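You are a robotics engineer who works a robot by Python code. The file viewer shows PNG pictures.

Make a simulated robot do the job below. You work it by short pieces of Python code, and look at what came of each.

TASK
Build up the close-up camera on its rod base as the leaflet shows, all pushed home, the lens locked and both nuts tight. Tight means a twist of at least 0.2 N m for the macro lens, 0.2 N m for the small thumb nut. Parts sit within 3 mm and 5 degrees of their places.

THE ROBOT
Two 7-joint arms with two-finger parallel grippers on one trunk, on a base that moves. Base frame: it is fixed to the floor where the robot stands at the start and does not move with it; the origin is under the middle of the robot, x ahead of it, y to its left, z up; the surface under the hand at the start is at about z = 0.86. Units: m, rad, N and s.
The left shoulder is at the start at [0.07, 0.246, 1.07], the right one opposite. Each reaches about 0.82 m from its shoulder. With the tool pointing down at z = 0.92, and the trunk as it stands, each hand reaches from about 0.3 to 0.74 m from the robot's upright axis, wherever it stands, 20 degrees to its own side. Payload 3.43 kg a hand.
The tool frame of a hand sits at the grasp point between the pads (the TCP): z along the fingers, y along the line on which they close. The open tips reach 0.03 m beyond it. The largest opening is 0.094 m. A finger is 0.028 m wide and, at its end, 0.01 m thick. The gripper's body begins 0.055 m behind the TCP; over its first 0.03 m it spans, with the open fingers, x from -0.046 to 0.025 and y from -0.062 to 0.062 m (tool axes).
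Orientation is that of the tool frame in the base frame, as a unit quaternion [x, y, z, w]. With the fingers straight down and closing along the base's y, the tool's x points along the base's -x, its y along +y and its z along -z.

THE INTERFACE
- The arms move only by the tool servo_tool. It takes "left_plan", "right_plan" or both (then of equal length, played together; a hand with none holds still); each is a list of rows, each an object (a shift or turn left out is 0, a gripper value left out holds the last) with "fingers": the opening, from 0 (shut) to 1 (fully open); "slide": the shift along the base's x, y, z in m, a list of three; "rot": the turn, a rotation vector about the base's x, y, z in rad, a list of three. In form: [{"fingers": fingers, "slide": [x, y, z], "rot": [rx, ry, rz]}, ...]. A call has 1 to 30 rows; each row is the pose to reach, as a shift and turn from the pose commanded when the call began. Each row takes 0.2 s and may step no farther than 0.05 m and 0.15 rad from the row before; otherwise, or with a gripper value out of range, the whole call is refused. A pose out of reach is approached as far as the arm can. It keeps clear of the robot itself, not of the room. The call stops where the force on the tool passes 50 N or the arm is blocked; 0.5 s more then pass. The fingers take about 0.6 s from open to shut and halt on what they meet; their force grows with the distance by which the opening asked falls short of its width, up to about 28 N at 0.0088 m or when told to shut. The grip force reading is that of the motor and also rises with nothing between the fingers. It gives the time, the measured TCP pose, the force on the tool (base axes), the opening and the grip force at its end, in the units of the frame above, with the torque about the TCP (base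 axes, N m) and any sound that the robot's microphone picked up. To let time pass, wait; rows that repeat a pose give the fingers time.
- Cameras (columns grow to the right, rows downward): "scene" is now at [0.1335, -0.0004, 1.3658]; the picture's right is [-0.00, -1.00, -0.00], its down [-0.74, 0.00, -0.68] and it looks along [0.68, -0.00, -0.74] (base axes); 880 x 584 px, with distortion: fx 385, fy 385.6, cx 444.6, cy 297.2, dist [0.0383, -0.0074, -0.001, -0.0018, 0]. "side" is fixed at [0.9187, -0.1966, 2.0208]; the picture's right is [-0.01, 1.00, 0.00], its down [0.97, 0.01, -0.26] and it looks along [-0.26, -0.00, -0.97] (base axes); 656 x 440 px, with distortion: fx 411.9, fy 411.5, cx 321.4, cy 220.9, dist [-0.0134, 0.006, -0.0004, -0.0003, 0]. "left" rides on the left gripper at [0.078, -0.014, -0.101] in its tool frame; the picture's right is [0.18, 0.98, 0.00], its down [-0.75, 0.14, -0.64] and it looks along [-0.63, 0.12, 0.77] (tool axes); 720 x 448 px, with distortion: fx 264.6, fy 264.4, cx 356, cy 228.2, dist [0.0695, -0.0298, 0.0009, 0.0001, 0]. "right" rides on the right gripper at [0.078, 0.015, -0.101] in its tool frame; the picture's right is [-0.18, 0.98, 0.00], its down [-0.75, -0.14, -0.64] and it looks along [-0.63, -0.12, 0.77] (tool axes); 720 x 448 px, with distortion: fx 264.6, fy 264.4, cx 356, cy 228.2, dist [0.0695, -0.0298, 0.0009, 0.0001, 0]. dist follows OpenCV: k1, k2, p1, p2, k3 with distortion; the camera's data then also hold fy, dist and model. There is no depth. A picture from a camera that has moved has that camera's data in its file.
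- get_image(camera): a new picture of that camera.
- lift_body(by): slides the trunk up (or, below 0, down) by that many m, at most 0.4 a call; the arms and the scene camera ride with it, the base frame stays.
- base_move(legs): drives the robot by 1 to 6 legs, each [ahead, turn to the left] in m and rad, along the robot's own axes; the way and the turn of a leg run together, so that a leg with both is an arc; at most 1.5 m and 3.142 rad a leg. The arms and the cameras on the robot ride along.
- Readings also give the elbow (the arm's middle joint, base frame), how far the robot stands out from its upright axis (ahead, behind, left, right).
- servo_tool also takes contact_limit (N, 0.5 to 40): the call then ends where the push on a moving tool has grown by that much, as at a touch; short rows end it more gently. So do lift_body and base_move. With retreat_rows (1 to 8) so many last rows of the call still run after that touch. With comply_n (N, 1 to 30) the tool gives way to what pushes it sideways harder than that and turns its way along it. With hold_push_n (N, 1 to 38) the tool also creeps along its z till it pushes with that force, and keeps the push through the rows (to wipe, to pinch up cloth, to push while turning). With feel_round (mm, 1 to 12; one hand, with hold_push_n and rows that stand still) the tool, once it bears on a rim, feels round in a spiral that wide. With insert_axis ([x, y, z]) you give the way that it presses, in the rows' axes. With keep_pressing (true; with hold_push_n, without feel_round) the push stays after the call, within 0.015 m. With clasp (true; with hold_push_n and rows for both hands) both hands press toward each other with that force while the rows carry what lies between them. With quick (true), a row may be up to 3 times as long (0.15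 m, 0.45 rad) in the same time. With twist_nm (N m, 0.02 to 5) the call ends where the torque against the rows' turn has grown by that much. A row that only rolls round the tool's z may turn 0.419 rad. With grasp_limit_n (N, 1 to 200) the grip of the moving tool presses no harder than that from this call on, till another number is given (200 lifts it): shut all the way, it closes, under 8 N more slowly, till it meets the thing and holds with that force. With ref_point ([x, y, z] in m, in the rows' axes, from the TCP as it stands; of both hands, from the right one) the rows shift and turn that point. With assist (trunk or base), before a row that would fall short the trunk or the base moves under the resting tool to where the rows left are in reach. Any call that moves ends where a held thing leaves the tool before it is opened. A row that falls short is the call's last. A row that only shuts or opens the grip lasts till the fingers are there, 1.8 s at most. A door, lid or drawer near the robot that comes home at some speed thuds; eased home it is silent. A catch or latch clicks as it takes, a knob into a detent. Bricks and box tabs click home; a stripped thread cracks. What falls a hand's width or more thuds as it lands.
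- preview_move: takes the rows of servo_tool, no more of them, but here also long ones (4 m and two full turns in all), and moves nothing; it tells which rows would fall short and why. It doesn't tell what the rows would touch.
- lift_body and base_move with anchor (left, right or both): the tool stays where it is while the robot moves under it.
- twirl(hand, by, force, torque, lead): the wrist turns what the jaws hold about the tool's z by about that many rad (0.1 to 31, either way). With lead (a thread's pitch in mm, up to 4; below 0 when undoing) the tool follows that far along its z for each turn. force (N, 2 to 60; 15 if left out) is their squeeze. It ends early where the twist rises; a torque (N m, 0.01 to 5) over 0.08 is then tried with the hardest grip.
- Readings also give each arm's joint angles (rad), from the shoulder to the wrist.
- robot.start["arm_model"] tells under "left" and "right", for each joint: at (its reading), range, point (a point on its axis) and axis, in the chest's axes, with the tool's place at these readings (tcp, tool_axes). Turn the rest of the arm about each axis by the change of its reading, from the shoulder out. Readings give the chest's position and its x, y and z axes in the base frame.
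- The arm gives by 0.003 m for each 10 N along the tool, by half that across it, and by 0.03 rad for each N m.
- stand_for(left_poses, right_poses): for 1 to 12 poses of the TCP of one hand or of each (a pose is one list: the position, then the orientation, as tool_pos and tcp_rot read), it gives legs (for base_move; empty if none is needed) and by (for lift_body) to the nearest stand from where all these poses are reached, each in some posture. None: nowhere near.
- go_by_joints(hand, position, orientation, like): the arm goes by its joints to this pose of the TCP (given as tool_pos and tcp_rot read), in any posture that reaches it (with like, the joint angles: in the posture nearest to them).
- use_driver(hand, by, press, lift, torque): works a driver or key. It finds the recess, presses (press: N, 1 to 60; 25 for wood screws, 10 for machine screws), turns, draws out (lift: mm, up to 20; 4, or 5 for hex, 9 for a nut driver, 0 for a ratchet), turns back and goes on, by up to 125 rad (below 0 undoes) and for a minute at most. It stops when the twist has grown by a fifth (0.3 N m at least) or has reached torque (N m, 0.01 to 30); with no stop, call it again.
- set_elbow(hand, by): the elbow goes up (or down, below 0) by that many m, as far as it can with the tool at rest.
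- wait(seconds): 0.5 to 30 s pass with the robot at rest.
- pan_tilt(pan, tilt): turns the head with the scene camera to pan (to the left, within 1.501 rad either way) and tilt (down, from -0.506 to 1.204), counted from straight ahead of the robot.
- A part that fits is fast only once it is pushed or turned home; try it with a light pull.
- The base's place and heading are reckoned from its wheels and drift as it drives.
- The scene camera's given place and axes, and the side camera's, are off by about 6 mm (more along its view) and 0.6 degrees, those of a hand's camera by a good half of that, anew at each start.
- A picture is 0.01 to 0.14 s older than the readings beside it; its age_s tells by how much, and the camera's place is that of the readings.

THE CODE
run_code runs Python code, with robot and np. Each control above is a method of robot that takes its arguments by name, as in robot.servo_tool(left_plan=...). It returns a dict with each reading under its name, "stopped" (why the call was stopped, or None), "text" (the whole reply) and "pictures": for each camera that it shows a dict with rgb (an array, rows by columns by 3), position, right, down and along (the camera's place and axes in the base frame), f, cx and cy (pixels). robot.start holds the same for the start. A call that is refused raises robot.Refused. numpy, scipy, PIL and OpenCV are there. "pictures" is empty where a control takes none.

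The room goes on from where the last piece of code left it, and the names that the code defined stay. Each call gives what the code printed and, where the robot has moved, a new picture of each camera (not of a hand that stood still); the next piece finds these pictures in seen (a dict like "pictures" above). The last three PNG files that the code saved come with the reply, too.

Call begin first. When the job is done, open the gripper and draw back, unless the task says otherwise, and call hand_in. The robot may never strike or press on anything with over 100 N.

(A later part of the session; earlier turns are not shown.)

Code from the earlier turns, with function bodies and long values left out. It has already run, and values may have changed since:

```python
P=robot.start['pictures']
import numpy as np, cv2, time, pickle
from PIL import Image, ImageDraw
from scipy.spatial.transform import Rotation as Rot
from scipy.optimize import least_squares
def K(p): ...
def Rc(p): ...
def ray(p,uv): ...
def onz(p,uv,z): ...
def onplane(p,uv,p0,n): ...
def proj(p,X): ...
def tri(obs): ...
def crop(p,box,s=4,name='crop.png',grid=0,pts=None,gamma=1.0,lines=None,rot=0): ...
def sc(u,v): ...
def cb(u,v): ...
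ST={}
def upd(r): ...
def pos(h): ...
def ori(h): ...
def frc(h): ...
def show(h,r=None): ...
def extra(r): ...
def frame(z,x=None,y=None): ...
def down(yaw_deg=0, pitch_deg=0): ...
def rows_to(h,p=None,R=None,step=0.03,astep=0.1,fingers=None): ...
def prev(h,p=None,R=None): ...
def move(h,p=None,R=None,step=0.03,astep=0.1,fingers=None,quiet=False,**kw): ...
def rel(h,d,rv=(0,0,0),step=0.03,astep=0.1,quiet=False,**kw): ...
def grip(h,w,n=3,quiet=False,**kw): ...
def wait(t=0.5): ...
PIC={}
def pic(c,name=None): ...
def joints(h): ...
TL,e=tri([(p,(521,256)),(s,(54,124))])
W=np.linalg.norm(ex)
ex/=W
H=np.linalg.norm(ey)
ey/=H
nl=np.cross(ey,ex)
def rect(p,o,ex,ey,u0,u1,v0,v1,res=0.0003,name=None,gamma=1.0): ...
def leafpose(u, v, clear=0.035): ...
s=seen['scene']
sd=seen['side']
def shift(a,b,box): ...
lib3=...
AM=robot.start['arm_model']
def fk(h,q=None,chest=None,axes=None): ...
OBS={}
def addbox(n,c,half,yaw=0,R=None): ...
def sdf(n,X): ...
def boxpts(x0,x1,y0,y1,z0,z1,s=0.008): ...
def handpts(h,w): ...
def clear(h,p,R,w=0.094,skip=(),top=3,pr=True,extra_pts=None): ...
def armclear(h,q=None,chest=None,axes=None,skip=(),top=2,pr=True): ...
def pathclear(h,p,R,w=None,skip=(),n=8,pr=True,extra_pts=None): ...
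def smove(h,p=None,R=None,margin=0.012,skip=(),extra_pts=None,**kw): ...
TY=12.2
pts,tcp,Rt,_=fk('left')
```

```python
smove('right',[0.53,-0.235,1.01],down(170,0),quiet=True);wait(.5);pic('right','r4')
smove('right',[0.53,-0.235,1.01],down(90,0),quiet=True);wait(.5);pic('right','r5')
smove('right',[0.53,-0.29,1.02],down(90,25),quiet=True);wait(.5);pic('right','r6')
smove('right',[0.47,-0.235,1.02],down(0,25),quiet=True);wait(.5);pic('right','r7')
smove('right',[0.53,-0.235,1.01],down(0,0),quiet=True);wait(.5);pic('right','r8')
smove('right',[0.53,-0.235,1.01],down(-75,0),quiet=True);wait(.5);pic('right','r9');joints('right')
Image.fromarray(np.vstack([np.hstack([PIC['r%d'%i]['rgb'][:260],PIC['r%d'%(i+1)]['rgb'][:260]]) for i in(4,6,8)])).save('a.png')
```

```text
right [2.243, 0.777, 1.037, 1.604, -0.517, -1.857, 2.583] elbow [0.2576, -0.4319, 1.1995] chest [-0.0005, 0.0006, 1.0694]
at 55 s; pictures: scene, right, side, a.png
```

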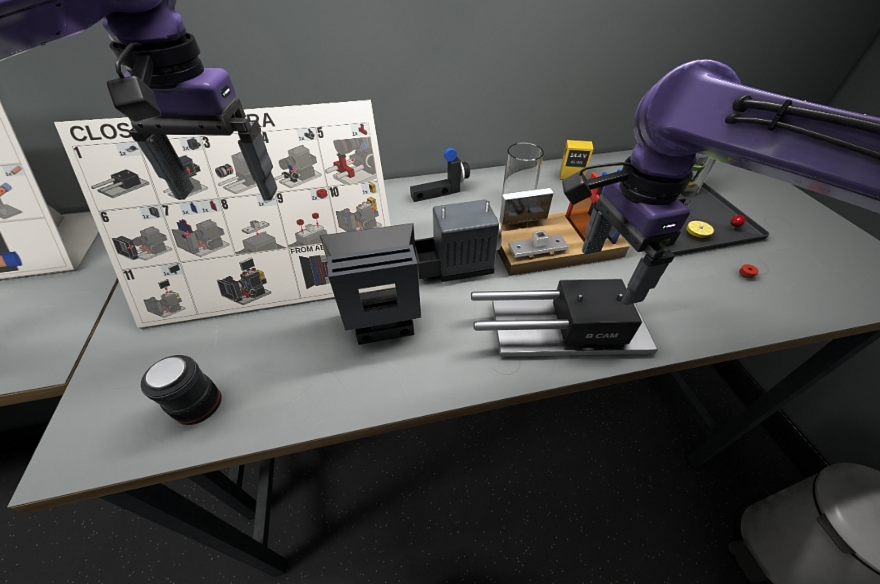

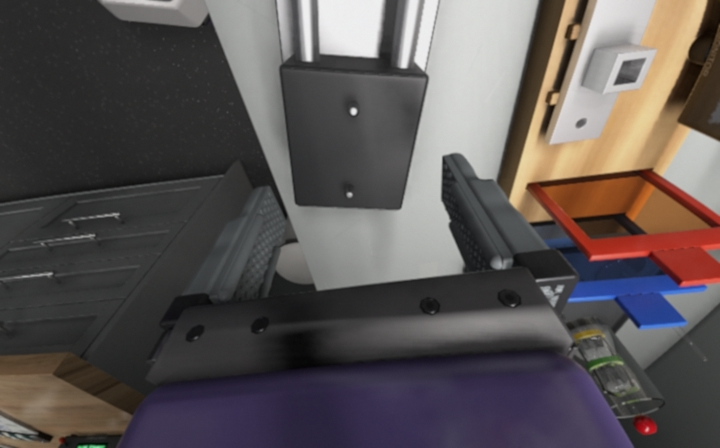

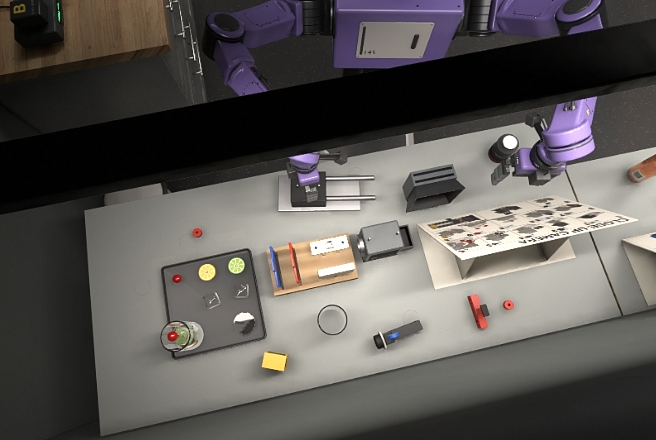

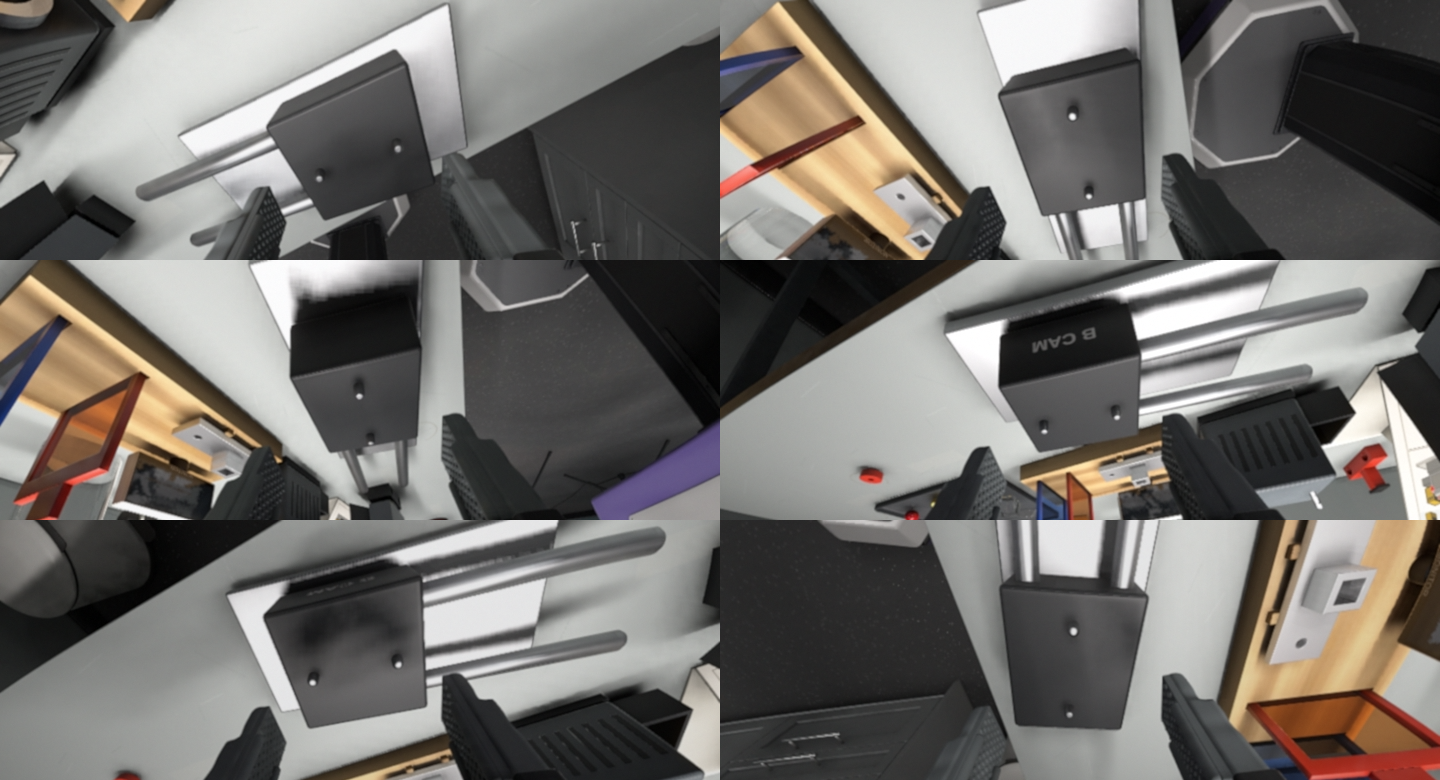

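```python
lib4=r'''
from scipy import ndimage as ndi
CAL={'left':np.zeros(6),'right':np.zeros(6)}
def cal(p,h,x=None):
    x=CAL[h] if x is None else x
    q=dict(p);R=Rc(p);R2=R@Rot.from_rotvec(x[3:]).as_matrix()
    q['position']=np.array(p['position'])+R@x[:3];q['right'],q['down'],q['along']=R2.T
    return q
def blob(p,uv,r=5,frac=0.6,dark=False):
    g=p['rgb'].astype(float).mean(2)
    if dark: g=255-g
    u,v=int(round(uv[0])),int(round(uv[1]));w=g[v-r:v+r+1,u-r:u+r+1]
    th=w.min()+(w.max()-w.min())*frac;m=np.clip(w-th,0,None)
    lab,n=ndi.label(m>0);k=lab[np.unravel_index(w.argmax(),w.shape)];m=m*(lab==k);m=np.minimum(m,m.max()*0.5)
    c=ndi.center_of_mass(m);return np.array([u-r+c[1],v-r+c[0]])
_g={}
def gray(p):
    k=id(p['rgb'])
    if k not in _g: _g[k]=(p['rgb'],ndi.gaussian_filter((p['rgb'].astype(float)/255)**0.7*255,(0.6,0.6,0)))
    return _g[k][1]
def findedge(p,X,T,rng=3.0,thr=5.0,mask=None,sign=0):
    # X: 3D points on edges, T: their tangents. Returns index, found pixel, normal
    uv=np.atleast_2d(proj(p,X));uv2=np.atleast_2d(proj(p,X+1e-4*T));t=uv2-uv;t/=np.linalg.norm(t,axis=1)[:,None];n=np.c_[-t[:,1],t[:,0]]
    G=gray(p);s=np.arange(-rng-1,rng+1.01,0.25);out=[]
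    front=((X-np.array(p['position']))@np.array(p['along']))>0.02
    for i in range(len(uv)):
        u,v=uv[i]
        if not(front[i] and 6<u<G.shape[1]-6 and 6<v<G.shape[0]-6): continue
        if mask is not None and mask[int(v),int(u)]: continue
        prof=0
        for o in(-1,0,1):
            q=uv[i]+o*t[i]+s[:,None]*n[i]
            prof=prof+np.stack([ndi.map_coordinates(G[...,c],[q[:,1],q[:,0]],order=1) for c in range(3)],1)/3
        dd=(prof[4:]-prof[:-4]);d=np.sqrt((dd**2).mean(1));ss=s[2:-2]
        if sign: d=d*(np.sign(dd.mean(1))==sign)
        j=d.argmax()
        if d[j]<thr or j<2 or j>len(d)-3: continue
        lo=j;hi=j
        while lo>0 and d[lo-1]>0.7*d[j]: lo-=1
        while hi<len(d)-1 and d[hi+1]>0.7*d[j]: hi+=1
        ww=d[lo:hi+1]-0.7*d[j];o=(ss[lo:hi+1]*ww).sum()/ww.sum()
        out.append((i,uv[i]+o*n[i],n[i]))
    if not out: return np.zeros(0,int),np.zeros((0,2)),np.zeros((0,2))
    return np.array([o[0] for o in out]),np.array([o[1] for o in out]),np.array([o[2] for o in out])
def segs(L,n=12,m=0.12):
    X=[];T=[]
    for a,b in L:
        a=np.array(a,float);b=np.array(b,float)
        for t in np.linspace(m,1-m,n): X.append(a+t*(b-a));T.append((b-a)/np.linalg.norm(b-a))
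    return np.array(X),np.array(T)
def polymask(polys,shape=(448,720)):
    m=np.zeros(shape,np.uint8)
    for q in polys: cv2.fillPoly(m,[np.array(q,np.int32)],1)
    return cv2.dilate(m,np.ones((9,9)))
MASK={'right':polymask([[(250,186),(272,184),(288,222),(272,298),(470,272),(440,210),(440,153),(466,152),(480,178),(498,180),(548,248),(580,275),(580,350),(630,448),(115,448),(160,318)]]),
      'left':polymask([[(244,149),(268,151),(268,210),(242,276),(452,298),(428,222),(442,182),(463,184),(476,215),(492,220),(566,325),(588,395),(612,448),(60,448),(92,320),(118,275),(212,178),(230,174)]])}
def Rz(d): return Rot.from_euler('z',d,degrees=True).as_matrix()
def rectsegs(c,yaw,L,W):
    C=[np.array(c)+Rz(yaw)@np.array([a*L/2,b*W/2,0]) for a,b in((1,1),(-1,1),(-1,-1),(1,-1))]
    return [(C[i],C[(i+1)%4]) for i in range(4)]
def fit(model,x0,views,rngs=(4,2.5,1.5),prior=None,thr=5,pr=True,n=12):
    # model(x,k)-> list of segments for view k ; views: list of (pic,mask)
    x=np.array(x0,float);x0=x.copy()
    for rg in rngs:
        O=[findedge(p,*segs(model(x,k),n),rng=rg,thr=thr,mask=m) for k,(p,m) in enumerate(views)]
        def res(x):
            r=[]
            for k,((p,m),(i,uv,nn)) in enumerate(zip(views,O)):
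                if len(i): r.append(((np.atleast_2d(proj(p,segs(model(x,k),n)[0][i]))-uv)*nn).sum(1))
            if prior is not None: r.append((x-x0)/np.array(prior))
            return np.concatenate(r)
        s=least_squares(res,x,loss='soft_l1',f_scale=0.4,x_scale='jac');x=s.x
    if pr: print('fit',x.round(4),'n',len(s.fun),'med px',np.median(np.abs(s.fun)).round(2))
    return x
def seglines(p,L,n=8):
    return [np.atleast_2d(proj(p,np.linspace(a,b,n))) for a,b in L]
def around(p,X,r=60,s=4,name=None,**kw):
    u,v=proj(p,X);ru,rv=(r,r) if np.isscalar(r) else r
    return crop(p,(u-ru,v-rv,u+ru,v+rv) if False else (int(u)-ru,int(v)-rv,int(u)+ru,int(v)+rv),s,name,**kw)
def tile(ims,cols,name):
    w=max(i.width for i in ims);h=max(i.height for i in ims);rows=(len(ims)+cols-1)//cols
    T=Image.new('RGB',(w*cols,h*rows))
    for k,i in enumerate(ims): T.paste(i,((k%cols)*w,(k//cols)*h))
    T.save(name)
'''
open('lib4.py','w').write(lib4); exec(lib4)
pins={'r0':[(351,137),(284,152)],'r1':[(361,138),(341,195)],'r2':[(350,126),(329,39)],'r3':[(359,125),(432,93)],'r4':[(320,178),(398,148)],'r5':[(369,196),(353,117)],'r6':[(370,183),(359,135)],'r7':[(396,156),(325,171)],'r8':[(398,144),(313,162)],'r9':[(353,112),(349,195)]}
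pb={k:[blob(PIC[k],q,4) for q in v] for k,v in pins.items()}
def res(x):
    r=[]
    for k,v in pb.items():
        q=cal(PIC[k],'right',x[:6]); r+=list((proj(q,x[6:].reshape(2,3))-np.array(v)).ravel())
    return np.r_[r,x[:3]/0.01,x[3:6]/0.02]
x0=np.r_[np.zeros(6),0.5266,-0.2058,0.941,0.5282,-0.2662,0.941]
s=least_squares(res,x0,x_scale='jac');print(s.x,np.round(s.fun,1))
xc=s.x
```

```text
[-0.0003 -0.0021 -0.0043 -0.0029  0.0017  0.0026  0.5248 -0.2036  0.9394  0.5262 -0.2639  0.9395] [ 0.1 -0.7  0.2 -0.6 -0.1 -0.1 -0.   0.1 -1.1 -0.4 -1.2  0.2  0.3  1.   0.6  1.  -0.5 -0.7 -0.5 -0.6  1.3 -0.1  1.5 -0.1 -0.  -0.2 -0.4 -0.7  1.1
  0.2  0.9  0.5 -1.3  1.1 -0.6  0.8  0.  -0.5 -0.1 -0.2 -0.  -0.2 -0.4 -0.1  0.1  0.1]
at 55 s; pictures: none, as the robot has not moved
```

```python
CAL['right']=xc[:6].copy()
V=[(cal(PIC[k],'right'),MASK['right']) for k in pins]
xb=fit(lambda x,k:rectsegs(x[:3],x[3],x[4],x[5]),[0.5255,-0.2338,0.930,91.4,0.095,0.088],V,rngs=(5,3,2))
tile([around(V[k][0],xb[:3],(110,90),2.2,lines=seglines(V[k][0],rectsegs(xb[:3],*xb[3:]))) for k in(4,6,7,9)],2,'a.png')
smove('right',[0.53,-0.2,1.08],down(-75,0),quiet=True)
smove('right',[0.66,-0.06,1.075],down(-70,0),quiet=True);wait(.5);pic('right','b0');joints('right')
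smove('right',[0.67,-0.04,1.07],down(10,0),quiet=True);wait(.5);pic('right','b1')
smove('right',[0.675,-0.08,1.07],down(100,0),quiet=True);wait(.5);pic('right','b2');joints('right')
Image.fromarray(np.vstack([PIC['b%d'%i]['rgb'][:300] for i in range(3)])).save('b.png')
```

```text
fit [ 0.5253 -0.234   0.93   91.2407  0.098   0.0882] n 432 med px 0.56
right [1.95, -0.162, 1.14, 0.222, -0.161, -2.316, 2.464] elbow [0.3374, -0.1748, 1.1627] chest [-0.0005, -0.0006, 1.0701]
right [1.943, -0.173, 1.131, 0.202, -0.145, -2.321, 2.173] elbow [0.3352, -0.1712, 1.1586] chest [0.0007, -0.0002, 1.0715]
at 61 s; pictures: scene, right, side, a.png, b.png
```

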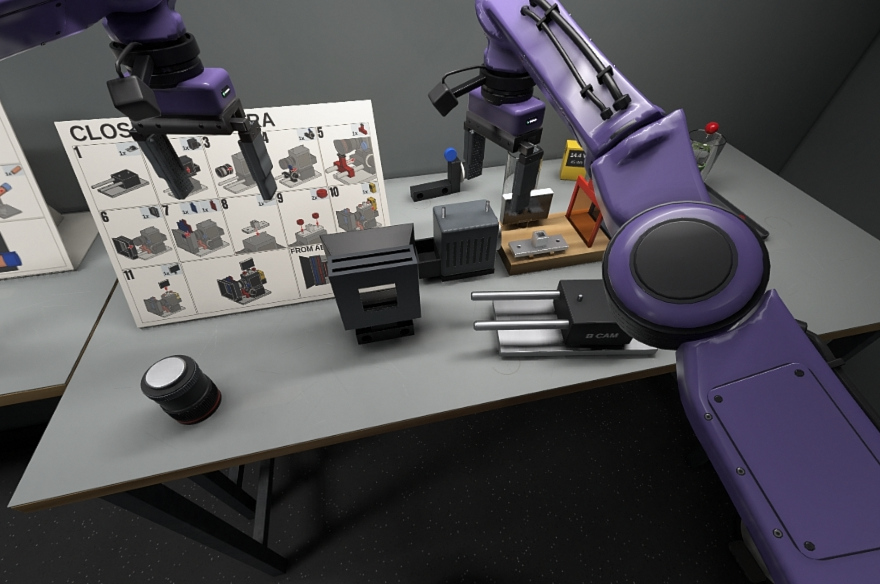

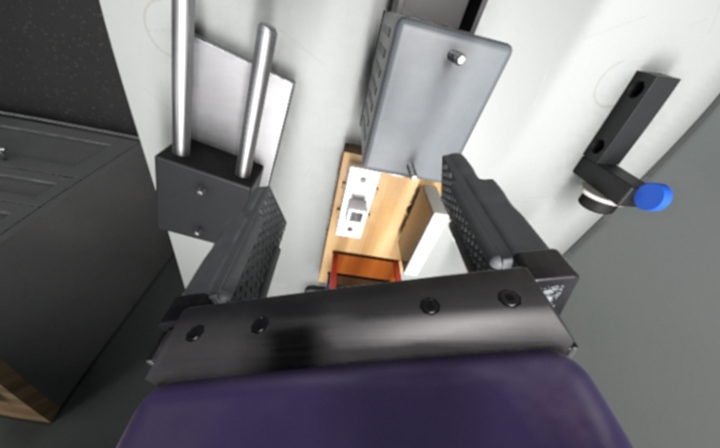

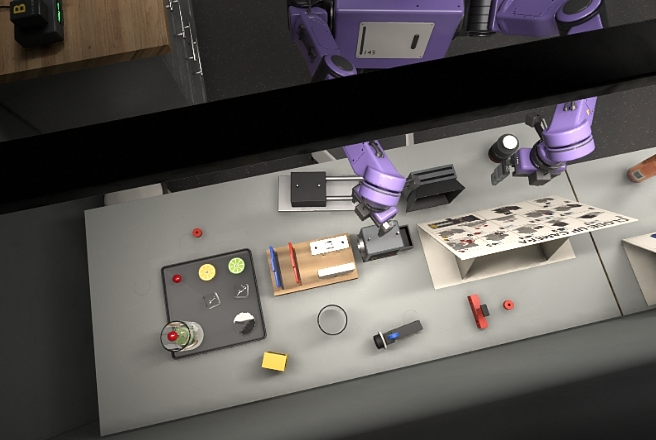

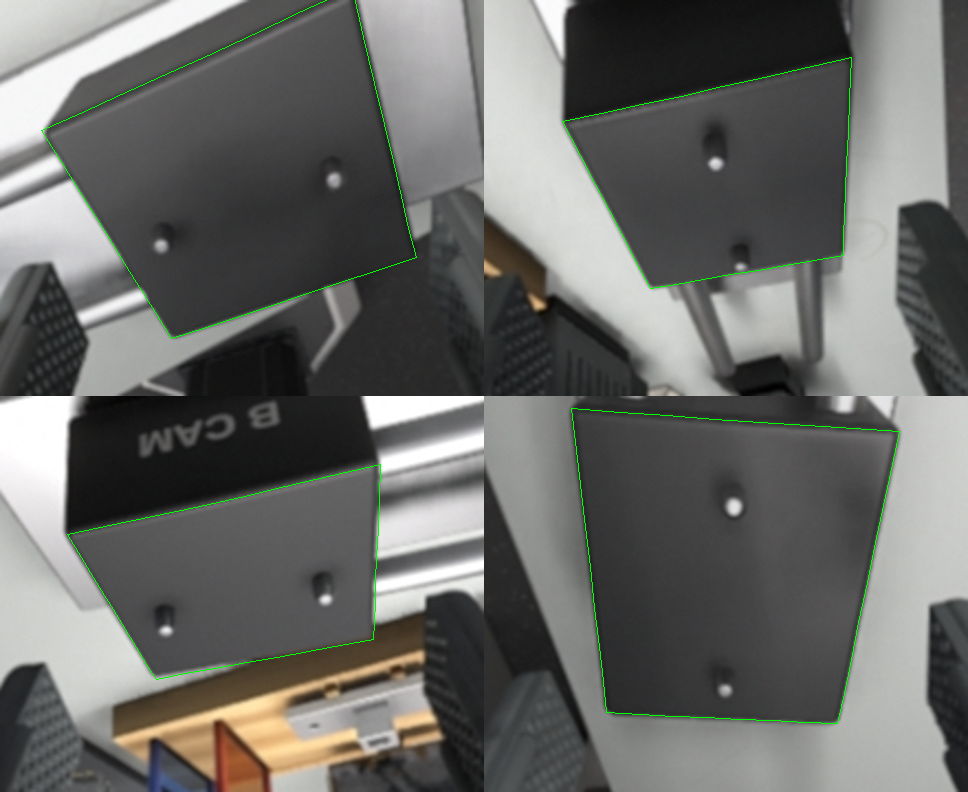

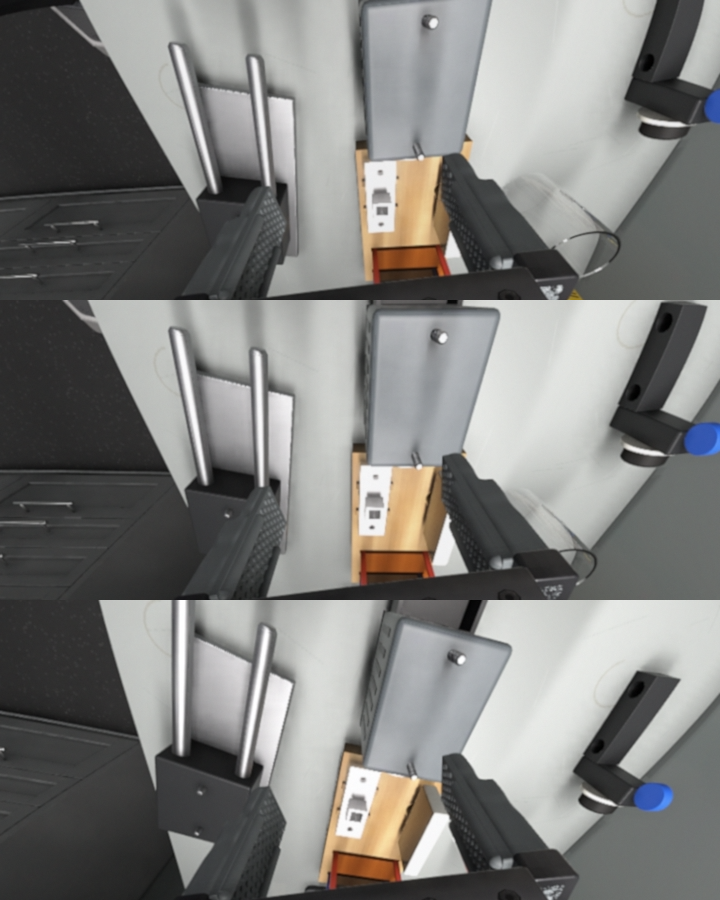

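```python
show('right')
def smove(h,p=None,R=None,margin=0.012,skip=(),extra_pts=None,tol=0.004,**kw):
    p=pos(h) if p is None else np.array(p,float);R=ori(h) if R is None else R
    b=pathclear(h,p,R,skip=skip,pr=False,extra_pts=extra_pts)
    if b[0]<margin: raise Exception('too close %s'%(b,))
    r=move(h,p,R,**kw)
    if r['stopped']: raise Exception('stopped '+str(r['stopped']))
    e=np.linalg.norm(pos(h)-p);a=(ori(h)*R.inv()).magnitude()
    if e>tol or a>0.03:
        extra(r); raise Exception('fell short by %.4f m %.3f rad'%(e,a))
    return r
move('right',[0.50,-0.2,1.16],down(-40,0))
smove('right',[0.42,-0.25,1.2],down(0,0))
smove('left',[0.42,0.25,1.22],down(0,0))
upd(robot.pan_tilt(pan=0,tilt=-0.5));a=pic('scene','up')
upd(robot.pan_tilt(pan=-1.1,tilt=0.8));b=pic('scene')
upd(robot.pan_tilt(pan=0,tilt=1.2));c=pic('scene','dn')
upd(robot.pan_tilt(pan=0,tilt=0.83))
tile([Image.fromarray(q['rgb']).resize((587,389)) for q in(a,b,c)],2,'a.png');print(ST['stands out'])
```

```text
right pos [ 0.6422 -0.0778  1.0724] x [-0.584  0.812  0.009] z [-0.005  0.007 -1.   ] F [-0.3, 0.6, -0.4] T [0.0, 0.0, -0.01] open 0.0939 grip 0.0 stop None
  >> right joints allow a turn about the tool's z of: [1.745, -5.76]
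right pos [ 0.5002 -0.2     1.1596] x [-0.765  0.645 -0.004] z [ 0.007  0.002 -1.   ] F [0.0, 0.2, -0.5] T [0.01, -0.02, 0.0] open 0.0939 grip 0.1 stop None
  >> right joints allow a turn about the tool's z of: [1.571, -5.061]
right pos [ 0.4196 -0.2499  1.2013] x [-1.    -0.008 -0.   ] z [ 0.  0. -1.] F [0.2, -0.1, 0.2] T [0.02, -0.03, 0.01] open 0.0939 grip 0.0 stop None
  >> left joints allow a turn about the tool's z of: [5.061, -1.571]
left pos [0.4191 0.2508 1.219 ] x [-1.    -0.002 -0.002] z [ 0.002 -0.002 -1.   ] F [0.0, 0.0, 0.4] T [-0.02, 0.02, 0.02] open 0.0939 grip 0.1 stop None
[0.475, 0.272, 0.497, 0.521]
at 74 s; pictures: scene, right, left, side, a.png
```

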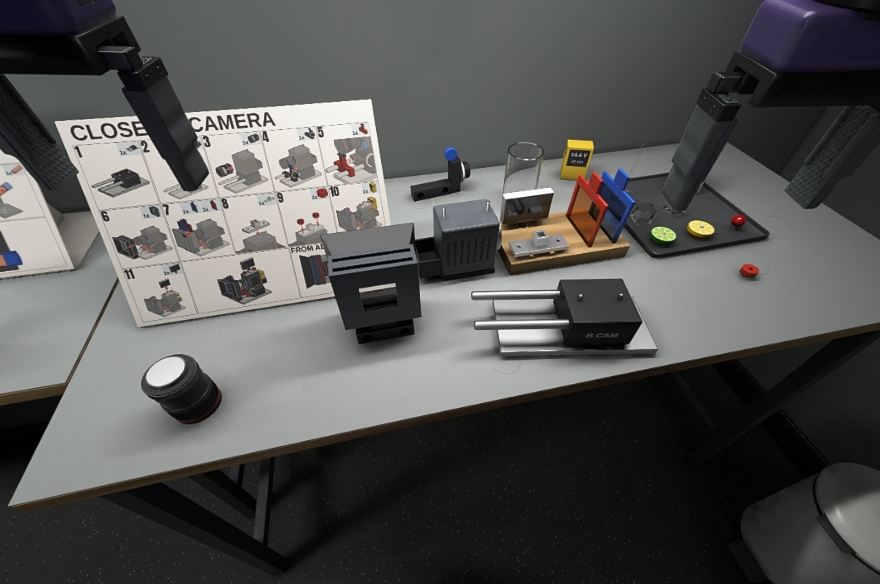

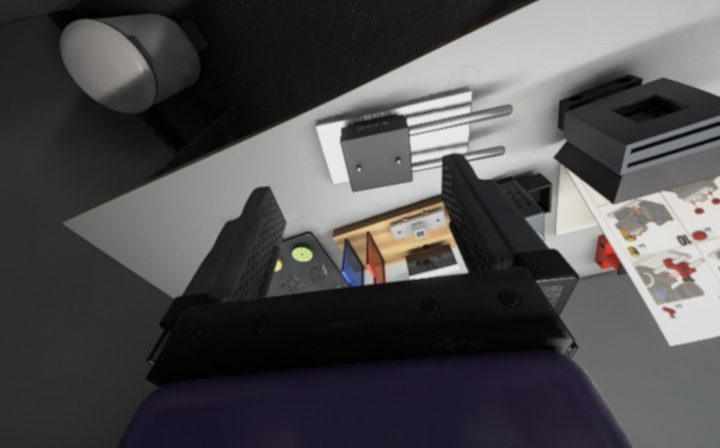

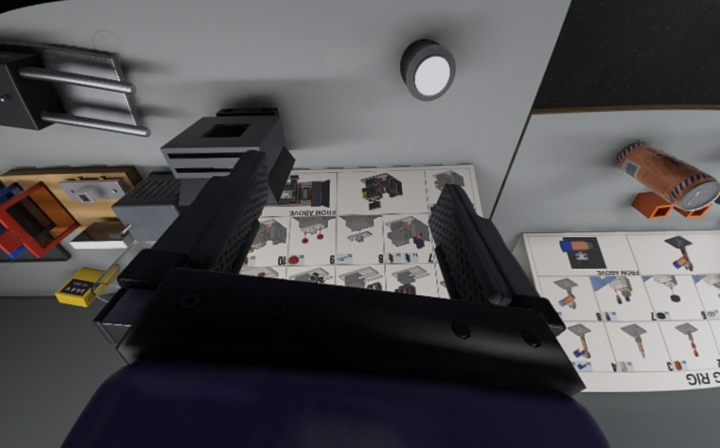

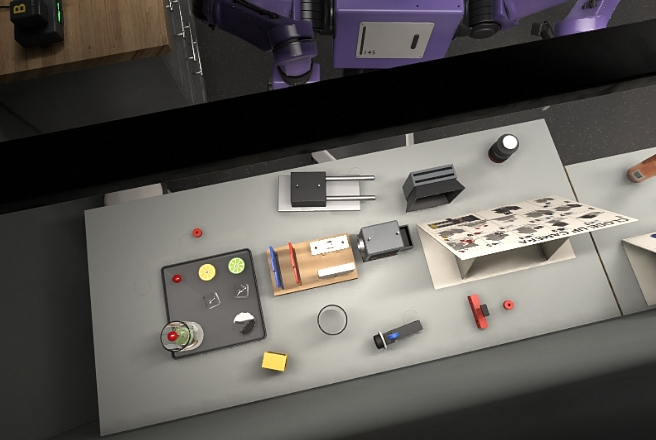

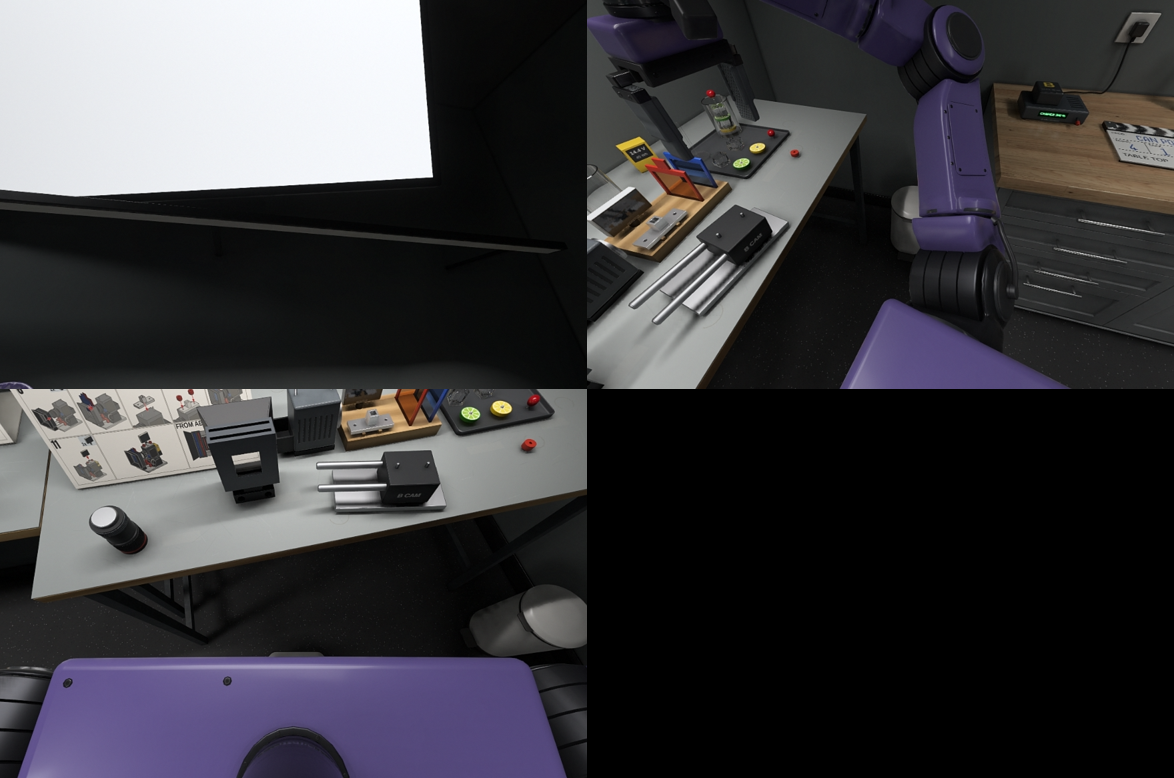

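```python
up=PIC['up'];sd=seen['side']
crop(up,(0,200,880,450),1.3,'a.png',grid=50,gamma=0.45)
def planeof(p,a,b):
    o,d1=ray(p,a);_,d2=ray(p,b);n=np.cross(d1,d2);return o,n/np.linalg.norm(n)
for nm,(a,b) in {'upper':((100,128),(600,33)),'lower':((100,193),(600,89))}.items():
    o,n=planeof(sd,a,b)
    print(nm,[onplane(up,q,o,n).round(3) for q in[(100,307),(450,338),(800,366)]],[onplane(up,q,o,n).round(3) for q in[(100,322),(450,352),(800,378)]])
o,n=planeof(sd,(335,68),(420,68))
print('chest lower front', [onplane(sd,(380,68),[x,0,0],[1,0,0]) for x in(0.15,0.17,0.19)])
o,n=planeof(sd,(340,8),(440,8));print('chest top front',onplane(PIC['dn'],(440,403),o,n))
```

```text
upper [array([0.577, 0.443, 1.719]), array([ 0.677, -0.008,  1.716]), array([ 0.829, -0.663,  1.724])] [array([0.564, 0.422, 1.692]), array([ 0.657, -0.008,  1.686]), array([ 0.8  , -0.626,  1.693])]
lower [array([0.627, 0.492, 1.744]), array([ 0.744, -0.009,  1.744]), array([ 0.925, -0.753,  1.756])] [array([0.618, 0.474, 1.717]), array([ 0.729, -0.009,  1.713]), array([ 0.902, -0.72 ,  1.723])]
chest lower front [array([ 0.15  , -0.0256,  0.941 ]), array([ 0.17  , -0.03  ,  0.9691]), array([ 0.19  , -0.0345,  0.9972])]
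chest top front [0.1271 0.002  1.1561]
at 74 s; pictures: a.png
```

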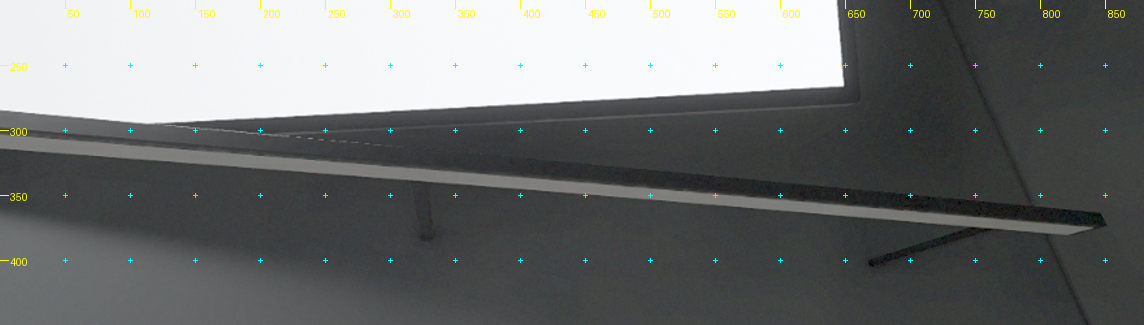

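```python
addbox('bar',[0.71,0,1.72],[0.05,1.0,0.035],TY)
r=upd(robot.base_move(legs=[[0,-0.5],[0.15,0],[0,0.71]]));extra(r)
print(ST['robot x, y, heading'],ST['stopped']);show('left');show('right')
```

```text
[0.1303, -0.0765, 0.209] None
left pos [0.4892 0.2601 1.2198] x [-0.977 -0.213 -0.004] z [ 0.004 -0.004 -1.   ] F [0.2, 0.0, 0.3] T [0.0, 0.03, 0.01] open 0.0939 grip 0.0 stop None
right pos [ 0.5949 -0.2295  1.2008] x [-0.977 -0.215  0.002] z [-0.002 -0.    -1.   ] F [-0.4, 0.9, -0.1] T [0.0, -0.03, 0.0] open 0.0939 grip 0.1 stop None
at 79 s; pictures: scene, right, left, side
```

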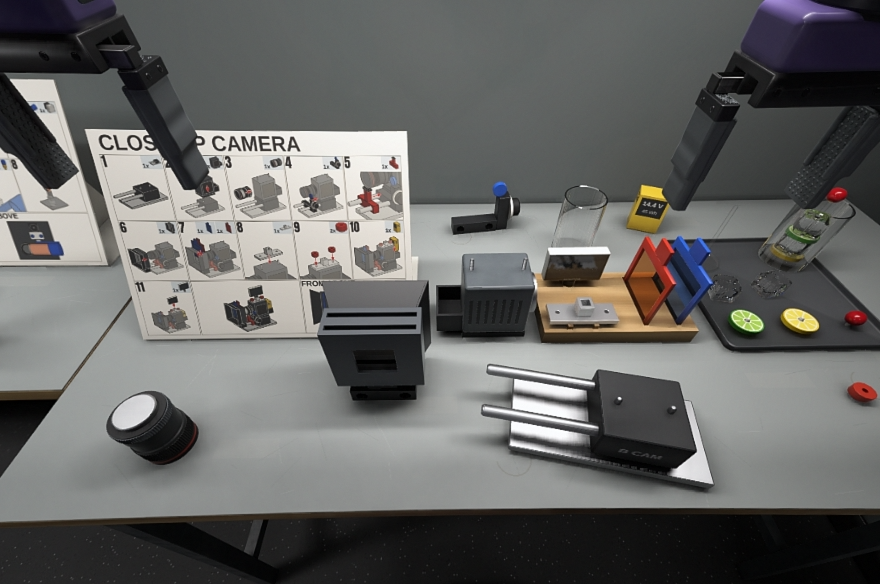

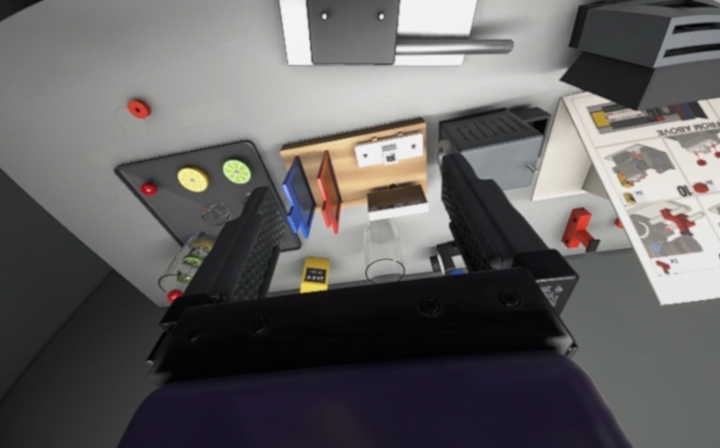

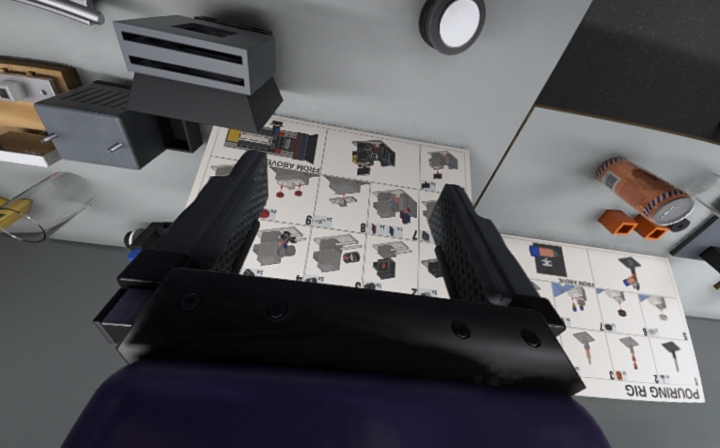

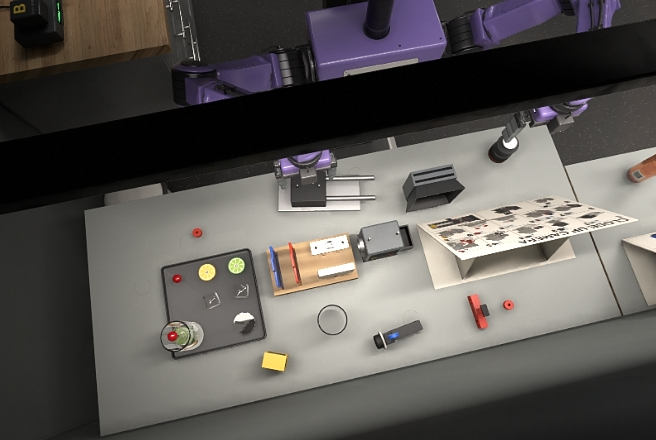

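```python
smove('right',[0.66,-0.1,1.12],down(12,0),quiet=True)
smove('right',[0.68,-0.04,1.06],down(12,0),quiet=True);wait(.5);pic('right','b0');joints('right')
smove('right',[0.69,-0.06,1.06],down(101,0),quiet=True);wait(.5);pic('right','b1');joints('right')
smove('right',[0.71,-0.15,1.07],down(101,20),quiet=True);wait(.5);pic('right','b2');joints('right')
smove('right',[0.69,-0.04,1.06],down(170,0),quiet=True);wait(.5);pic('right','b3');joints('right')
smove('right',[0.68,-0.03,1.06],down(-60,0),quiet=True);wait(.5);pic('right','b4');joints('right')
tile([crop(PIC['b%d'%i],(180,0,560,260),1.8,None,gamma=0.7) for i in range(4)],2,'a.png')
```

```text
right [2.046, 0.391, 1.408, 1.314, -0.433, -2.103, 1.637] elbow [0.5175, -0.3293, 1.1918] chest [0.131, -0.0722, 1.0701]
right [1.791, 0.415, 1.782, 1.307, -0.49, -2.466, 0.337] elbow [0.5331, -0.3326, 1.1356] chest [0.1311, -0.0722, 1.0696]
right [1.63, 0.756, 2.005, 1.431, -0.497, -2.274, 0.045] elbow [0.5088, -0.4253, 1.0957] chest [0.1311, -0.0723, 1.0696]
right [1.772, 0.351, 1.805, 1.248, -0.51, -2.478, -0.85] elbow [0.5353, -0.315, 1.1353] chest [0.1323, -0.0736, 1.0713]
right [1.672, 0.307, 1.963, 1.276, -0.466, -2.683, -2.916] elbow [0.5394, -0.3015, 1.1094] chest [0.1327, -0.0737, 1.0701]
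at 98 s; pictures: scene, right, side, a.png
```

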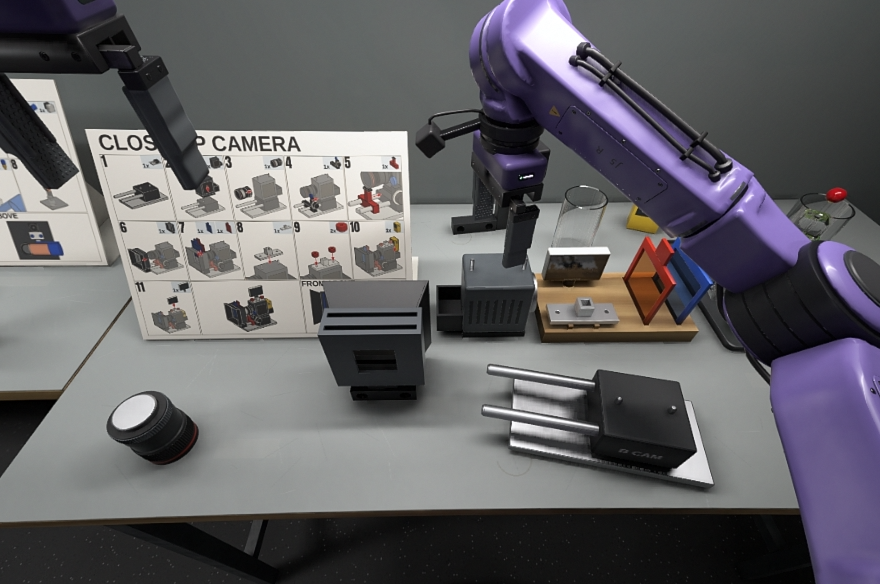

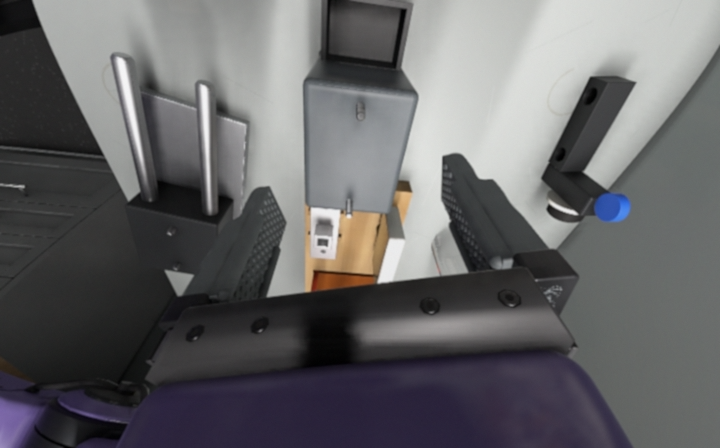

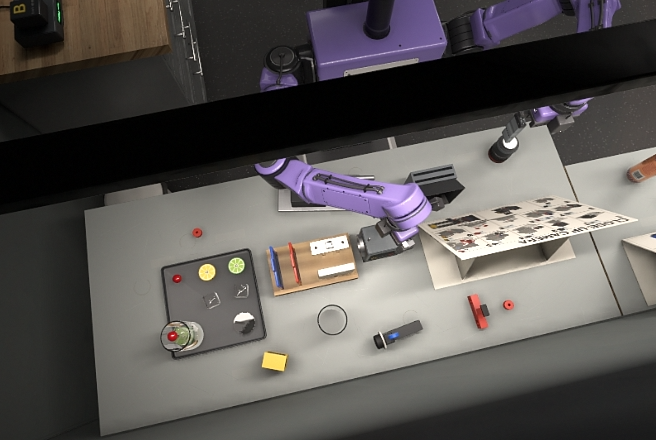

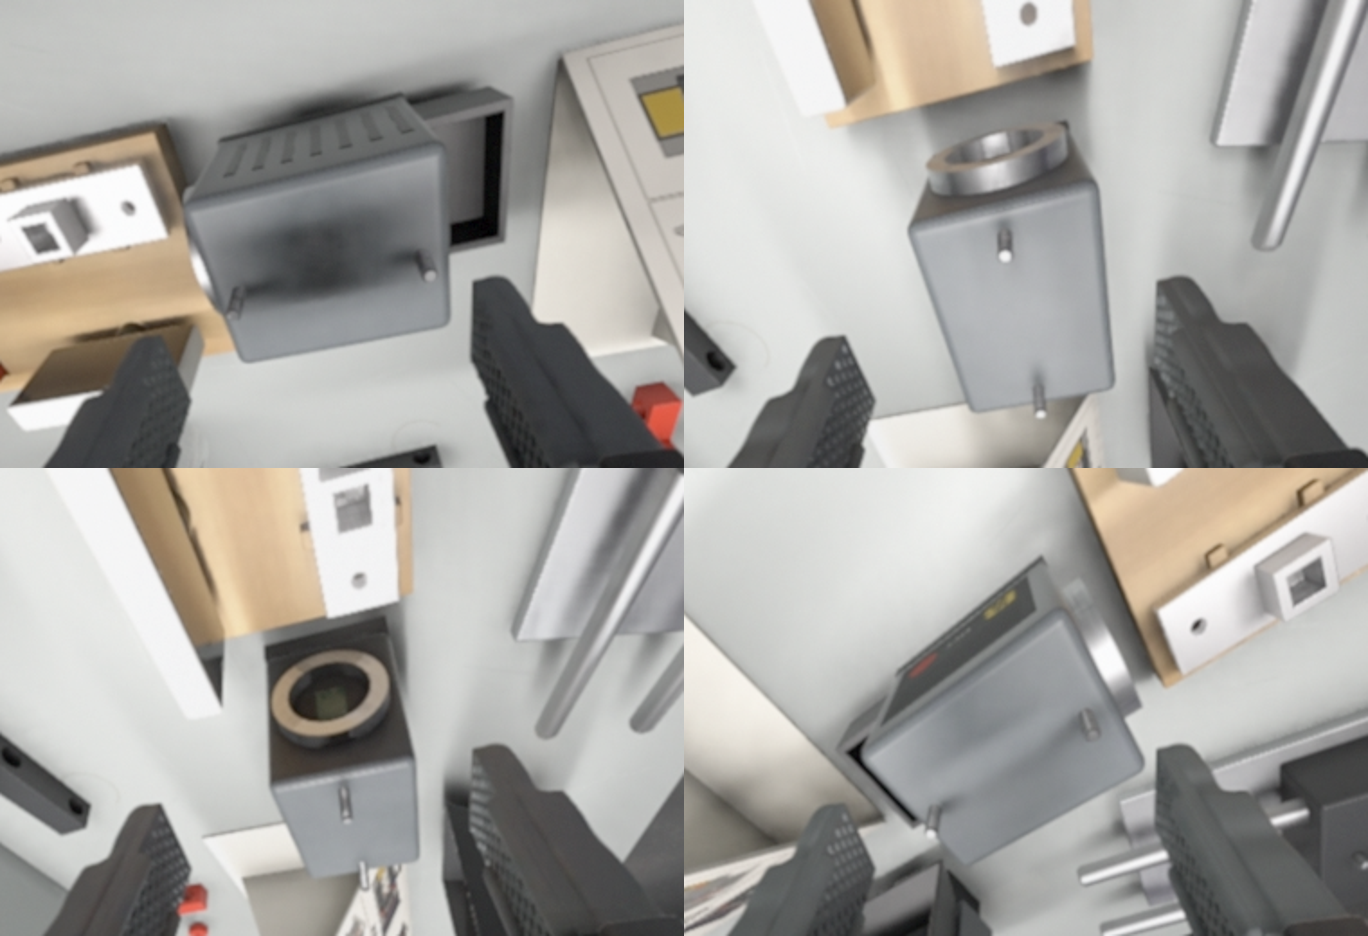

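```python
B=[cal(PIC['b%d'%i],'right') for i in range(5)]
def tc(u,v,k,box=(180,0),s=1.8,W=684,H=468): return (box[0]+(u-(k%2)*W+.5)/s-.5,box[1]+(v-(k//2)*H+.5)/s-.5)
f,e=tri([(B[0],tc(233,313,0)),(B[1],tc(1005,256,1)),(B[2],tc(346,820,2)),(B[3],tc(1094,734,3)),(B[4],(349,215))]);print('front stud',f,e)
b,e=tri([(B[0],tc(430,274,0)),(B[1],tc(1041,413,1)),(B[2],tc(365,887,2)),(B[3],tc(931,833,3)),(B[4],(360,117))]);print('rear stud',b,e)
print(np.linalg.norm(f-b),np.degrees(np.arctan2(*(f-b)[1::-1])),(f+b)/2)
V=[(q,MASK['right']) for q in B]
c=(f+b)/2
xbody=fit(lambda x,k:rectsegs(x[:3],x[3],x[4],x[5]),[c[0],c[1],c[2]-0.02,-78.5,0.098,0.075],V,rngs=(7,4,2))
tile([around(B[k],xbody[:3],(110,110),2.2,lines=seglines(B[k],rectsegs(xbody[:3],*xbody[3:])),gamma=0.7) for k in(0,1,2,3,4)],3,'a.png')
```

```text
front stud [ 0.689  -0.0736  0.994 ] [[-0.2, 1.7], [0.4, -0.3], [0.2, -0.4], [-0.9, 0.0], [-0.9, -0.3]]
rear stud [0.6712 0.001  0.9932] [[-1.1, 0.7], [0.2, -0.7], [0.3, 1.1], [-0.1, -1.1], [-0.7, -1.8]]
0.07665781681762286 -76.60753162223412 [ 0.6801 -0.0363  0.9936]
fit [  0.6803  -0.0365   0.973  -76.5497   0.098    0.0753] n 217 med px 0.37
at 98 s; pictures: a.png
```

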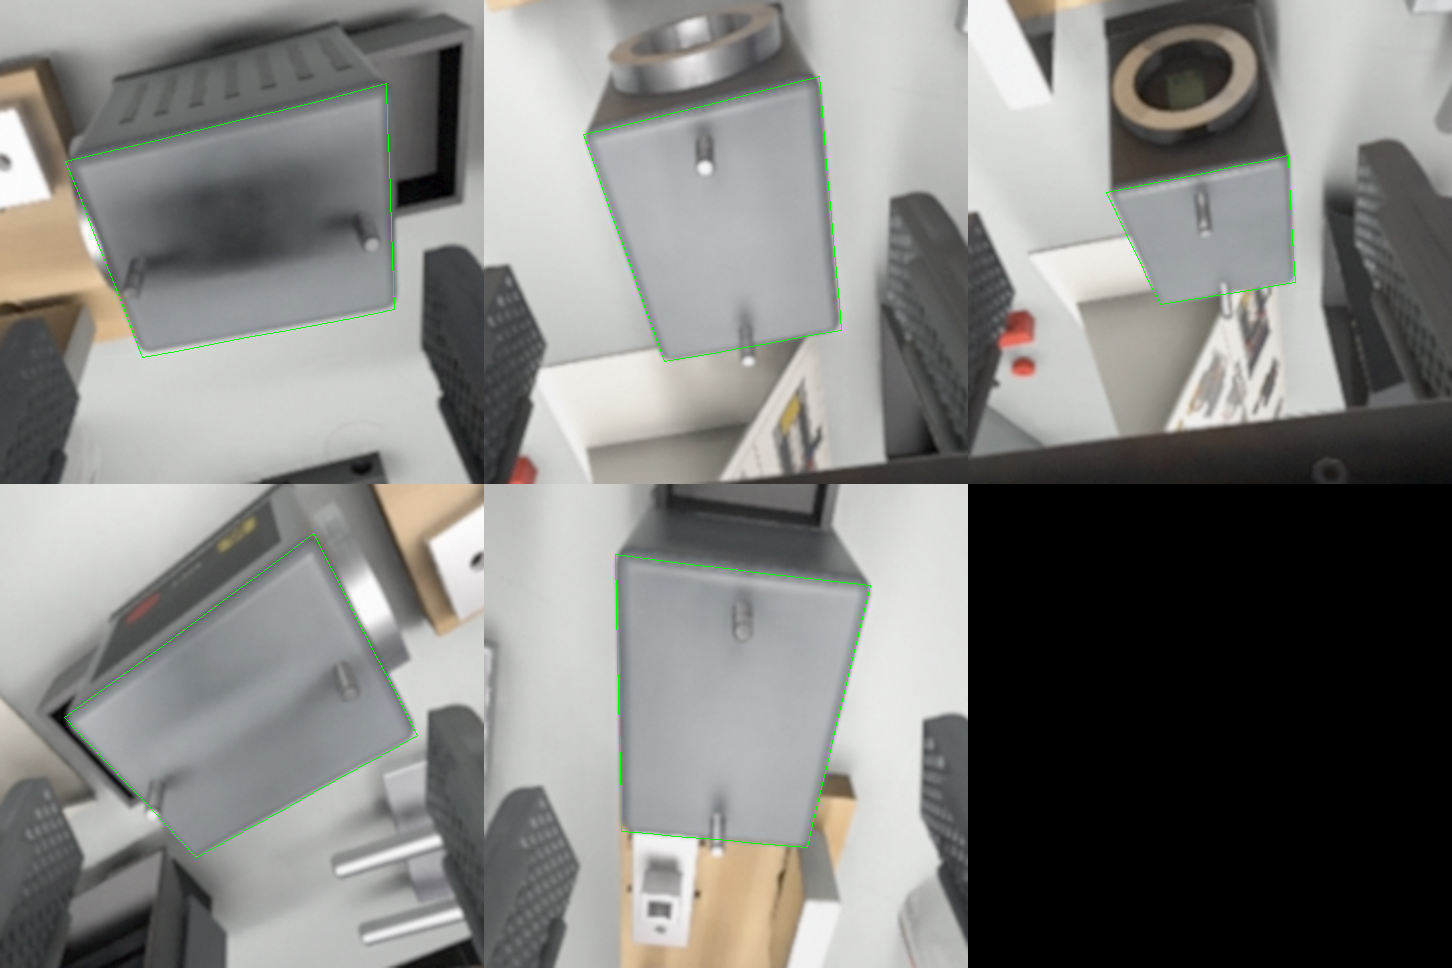

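```python
r=upd(robot.lift_body(by=0.08));extra(r)
smove('right',[0.60,-0.15,1.12],down(200,0),quiet=True)
smove('right',[0.527,-0.232,1.02],down(180,0),quiet=True);wait(.5);pic('right','k0');joints('right')
smove('right',[0.527,-0.232,1.02],down(91,0),quiet=True);wait(.5);pic('right','k1');joints('right')
smove('right',[0.527,-0.232,1.02],down(10,0),quiet=True);wait(.5);pic('right','k2');joints('right')
smove('right',[0.527,-0.232,1.02],down(91,0),quiet=True);wait(.5);pic('right','k3');joints('right')
def pinfix(p,h,guess,z=0.9395,r=7):
    q=cal(p,h);out=[]
    for g in guess:
        uv=blob(q,proj(q,g),r);uv=blob(q,uv,4);out.append(onz(q,uv,z))
    out=np.array(out);d=out[0]-out[1]
    print('pins centre',out.mean(0),'yaw',np.degrees(np.arctan2(d[1],d[0])).round(2),'dist',np.linalg.norm(d).round(4));return out
G=np.array([[0.5248,-0.2036,0.9394],[0.5262,-0.2639,0.9395]])
for k in range(4): pinfix(PIC['k%d'%k],'right',G,r=12)
V=[(cal(PIC['k%d'%k],'right'),MASK['right']) for k in range(4)]
xb=fit(lambda x,k:rectsegs(x[:3],x[3],x[4],x[5]),[0.5255,-0.231,0.930,92.4,0.098,0.088],V,rngs=(7,4,2))
```

```text
right [1.95, 1.297, 1.396, 2.375, -0.691, -2.007, -1.194] elbow [0.4065, -0.5422, 1.1839] chest [0.1322, -0.0734, 1.1506]
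right [2.082, 1.286, 1.262, 2.381, -0.71, -1.95, 0.325] elbow [0.4029, -0.5435, 1.1953] chest [0.1322, -0.0734, 1.151]
right [2.29, 1.257, 1.052, 2.375, -0.702, -1.88, 1.691] elbow [0.4019, -0.5417, 1.2139] chest [0.1314, -0.0738, 1.1471]
right [2.091, 1.286, 1.251, 2.375, -0.702, -1.953, 0.332] elbow [0.4049, -0.5438, 1.1953] chest [0.132, -0.0736, 1.1497]
pins centre [ 0.5265 -0.2338  0.9395] yaw 91.45 dist 0.0605
pins centre [ 0.526  -0.2332  0.9395] yaw 91.46 dist 0.0604
pins centre [ 0.5253 -0.2332  0.9395] yaw 91.53 dist 0.0603
pins centre [ 0.525  -0.2332  0.9395] yaw 91.52 dist 0.0602
fit [ 0.5248 -0.2325  0.9286 91.471   0.0976  0.0898] n 175 med px 0.33
at 118 s; pictures: scene, right, left, side
```

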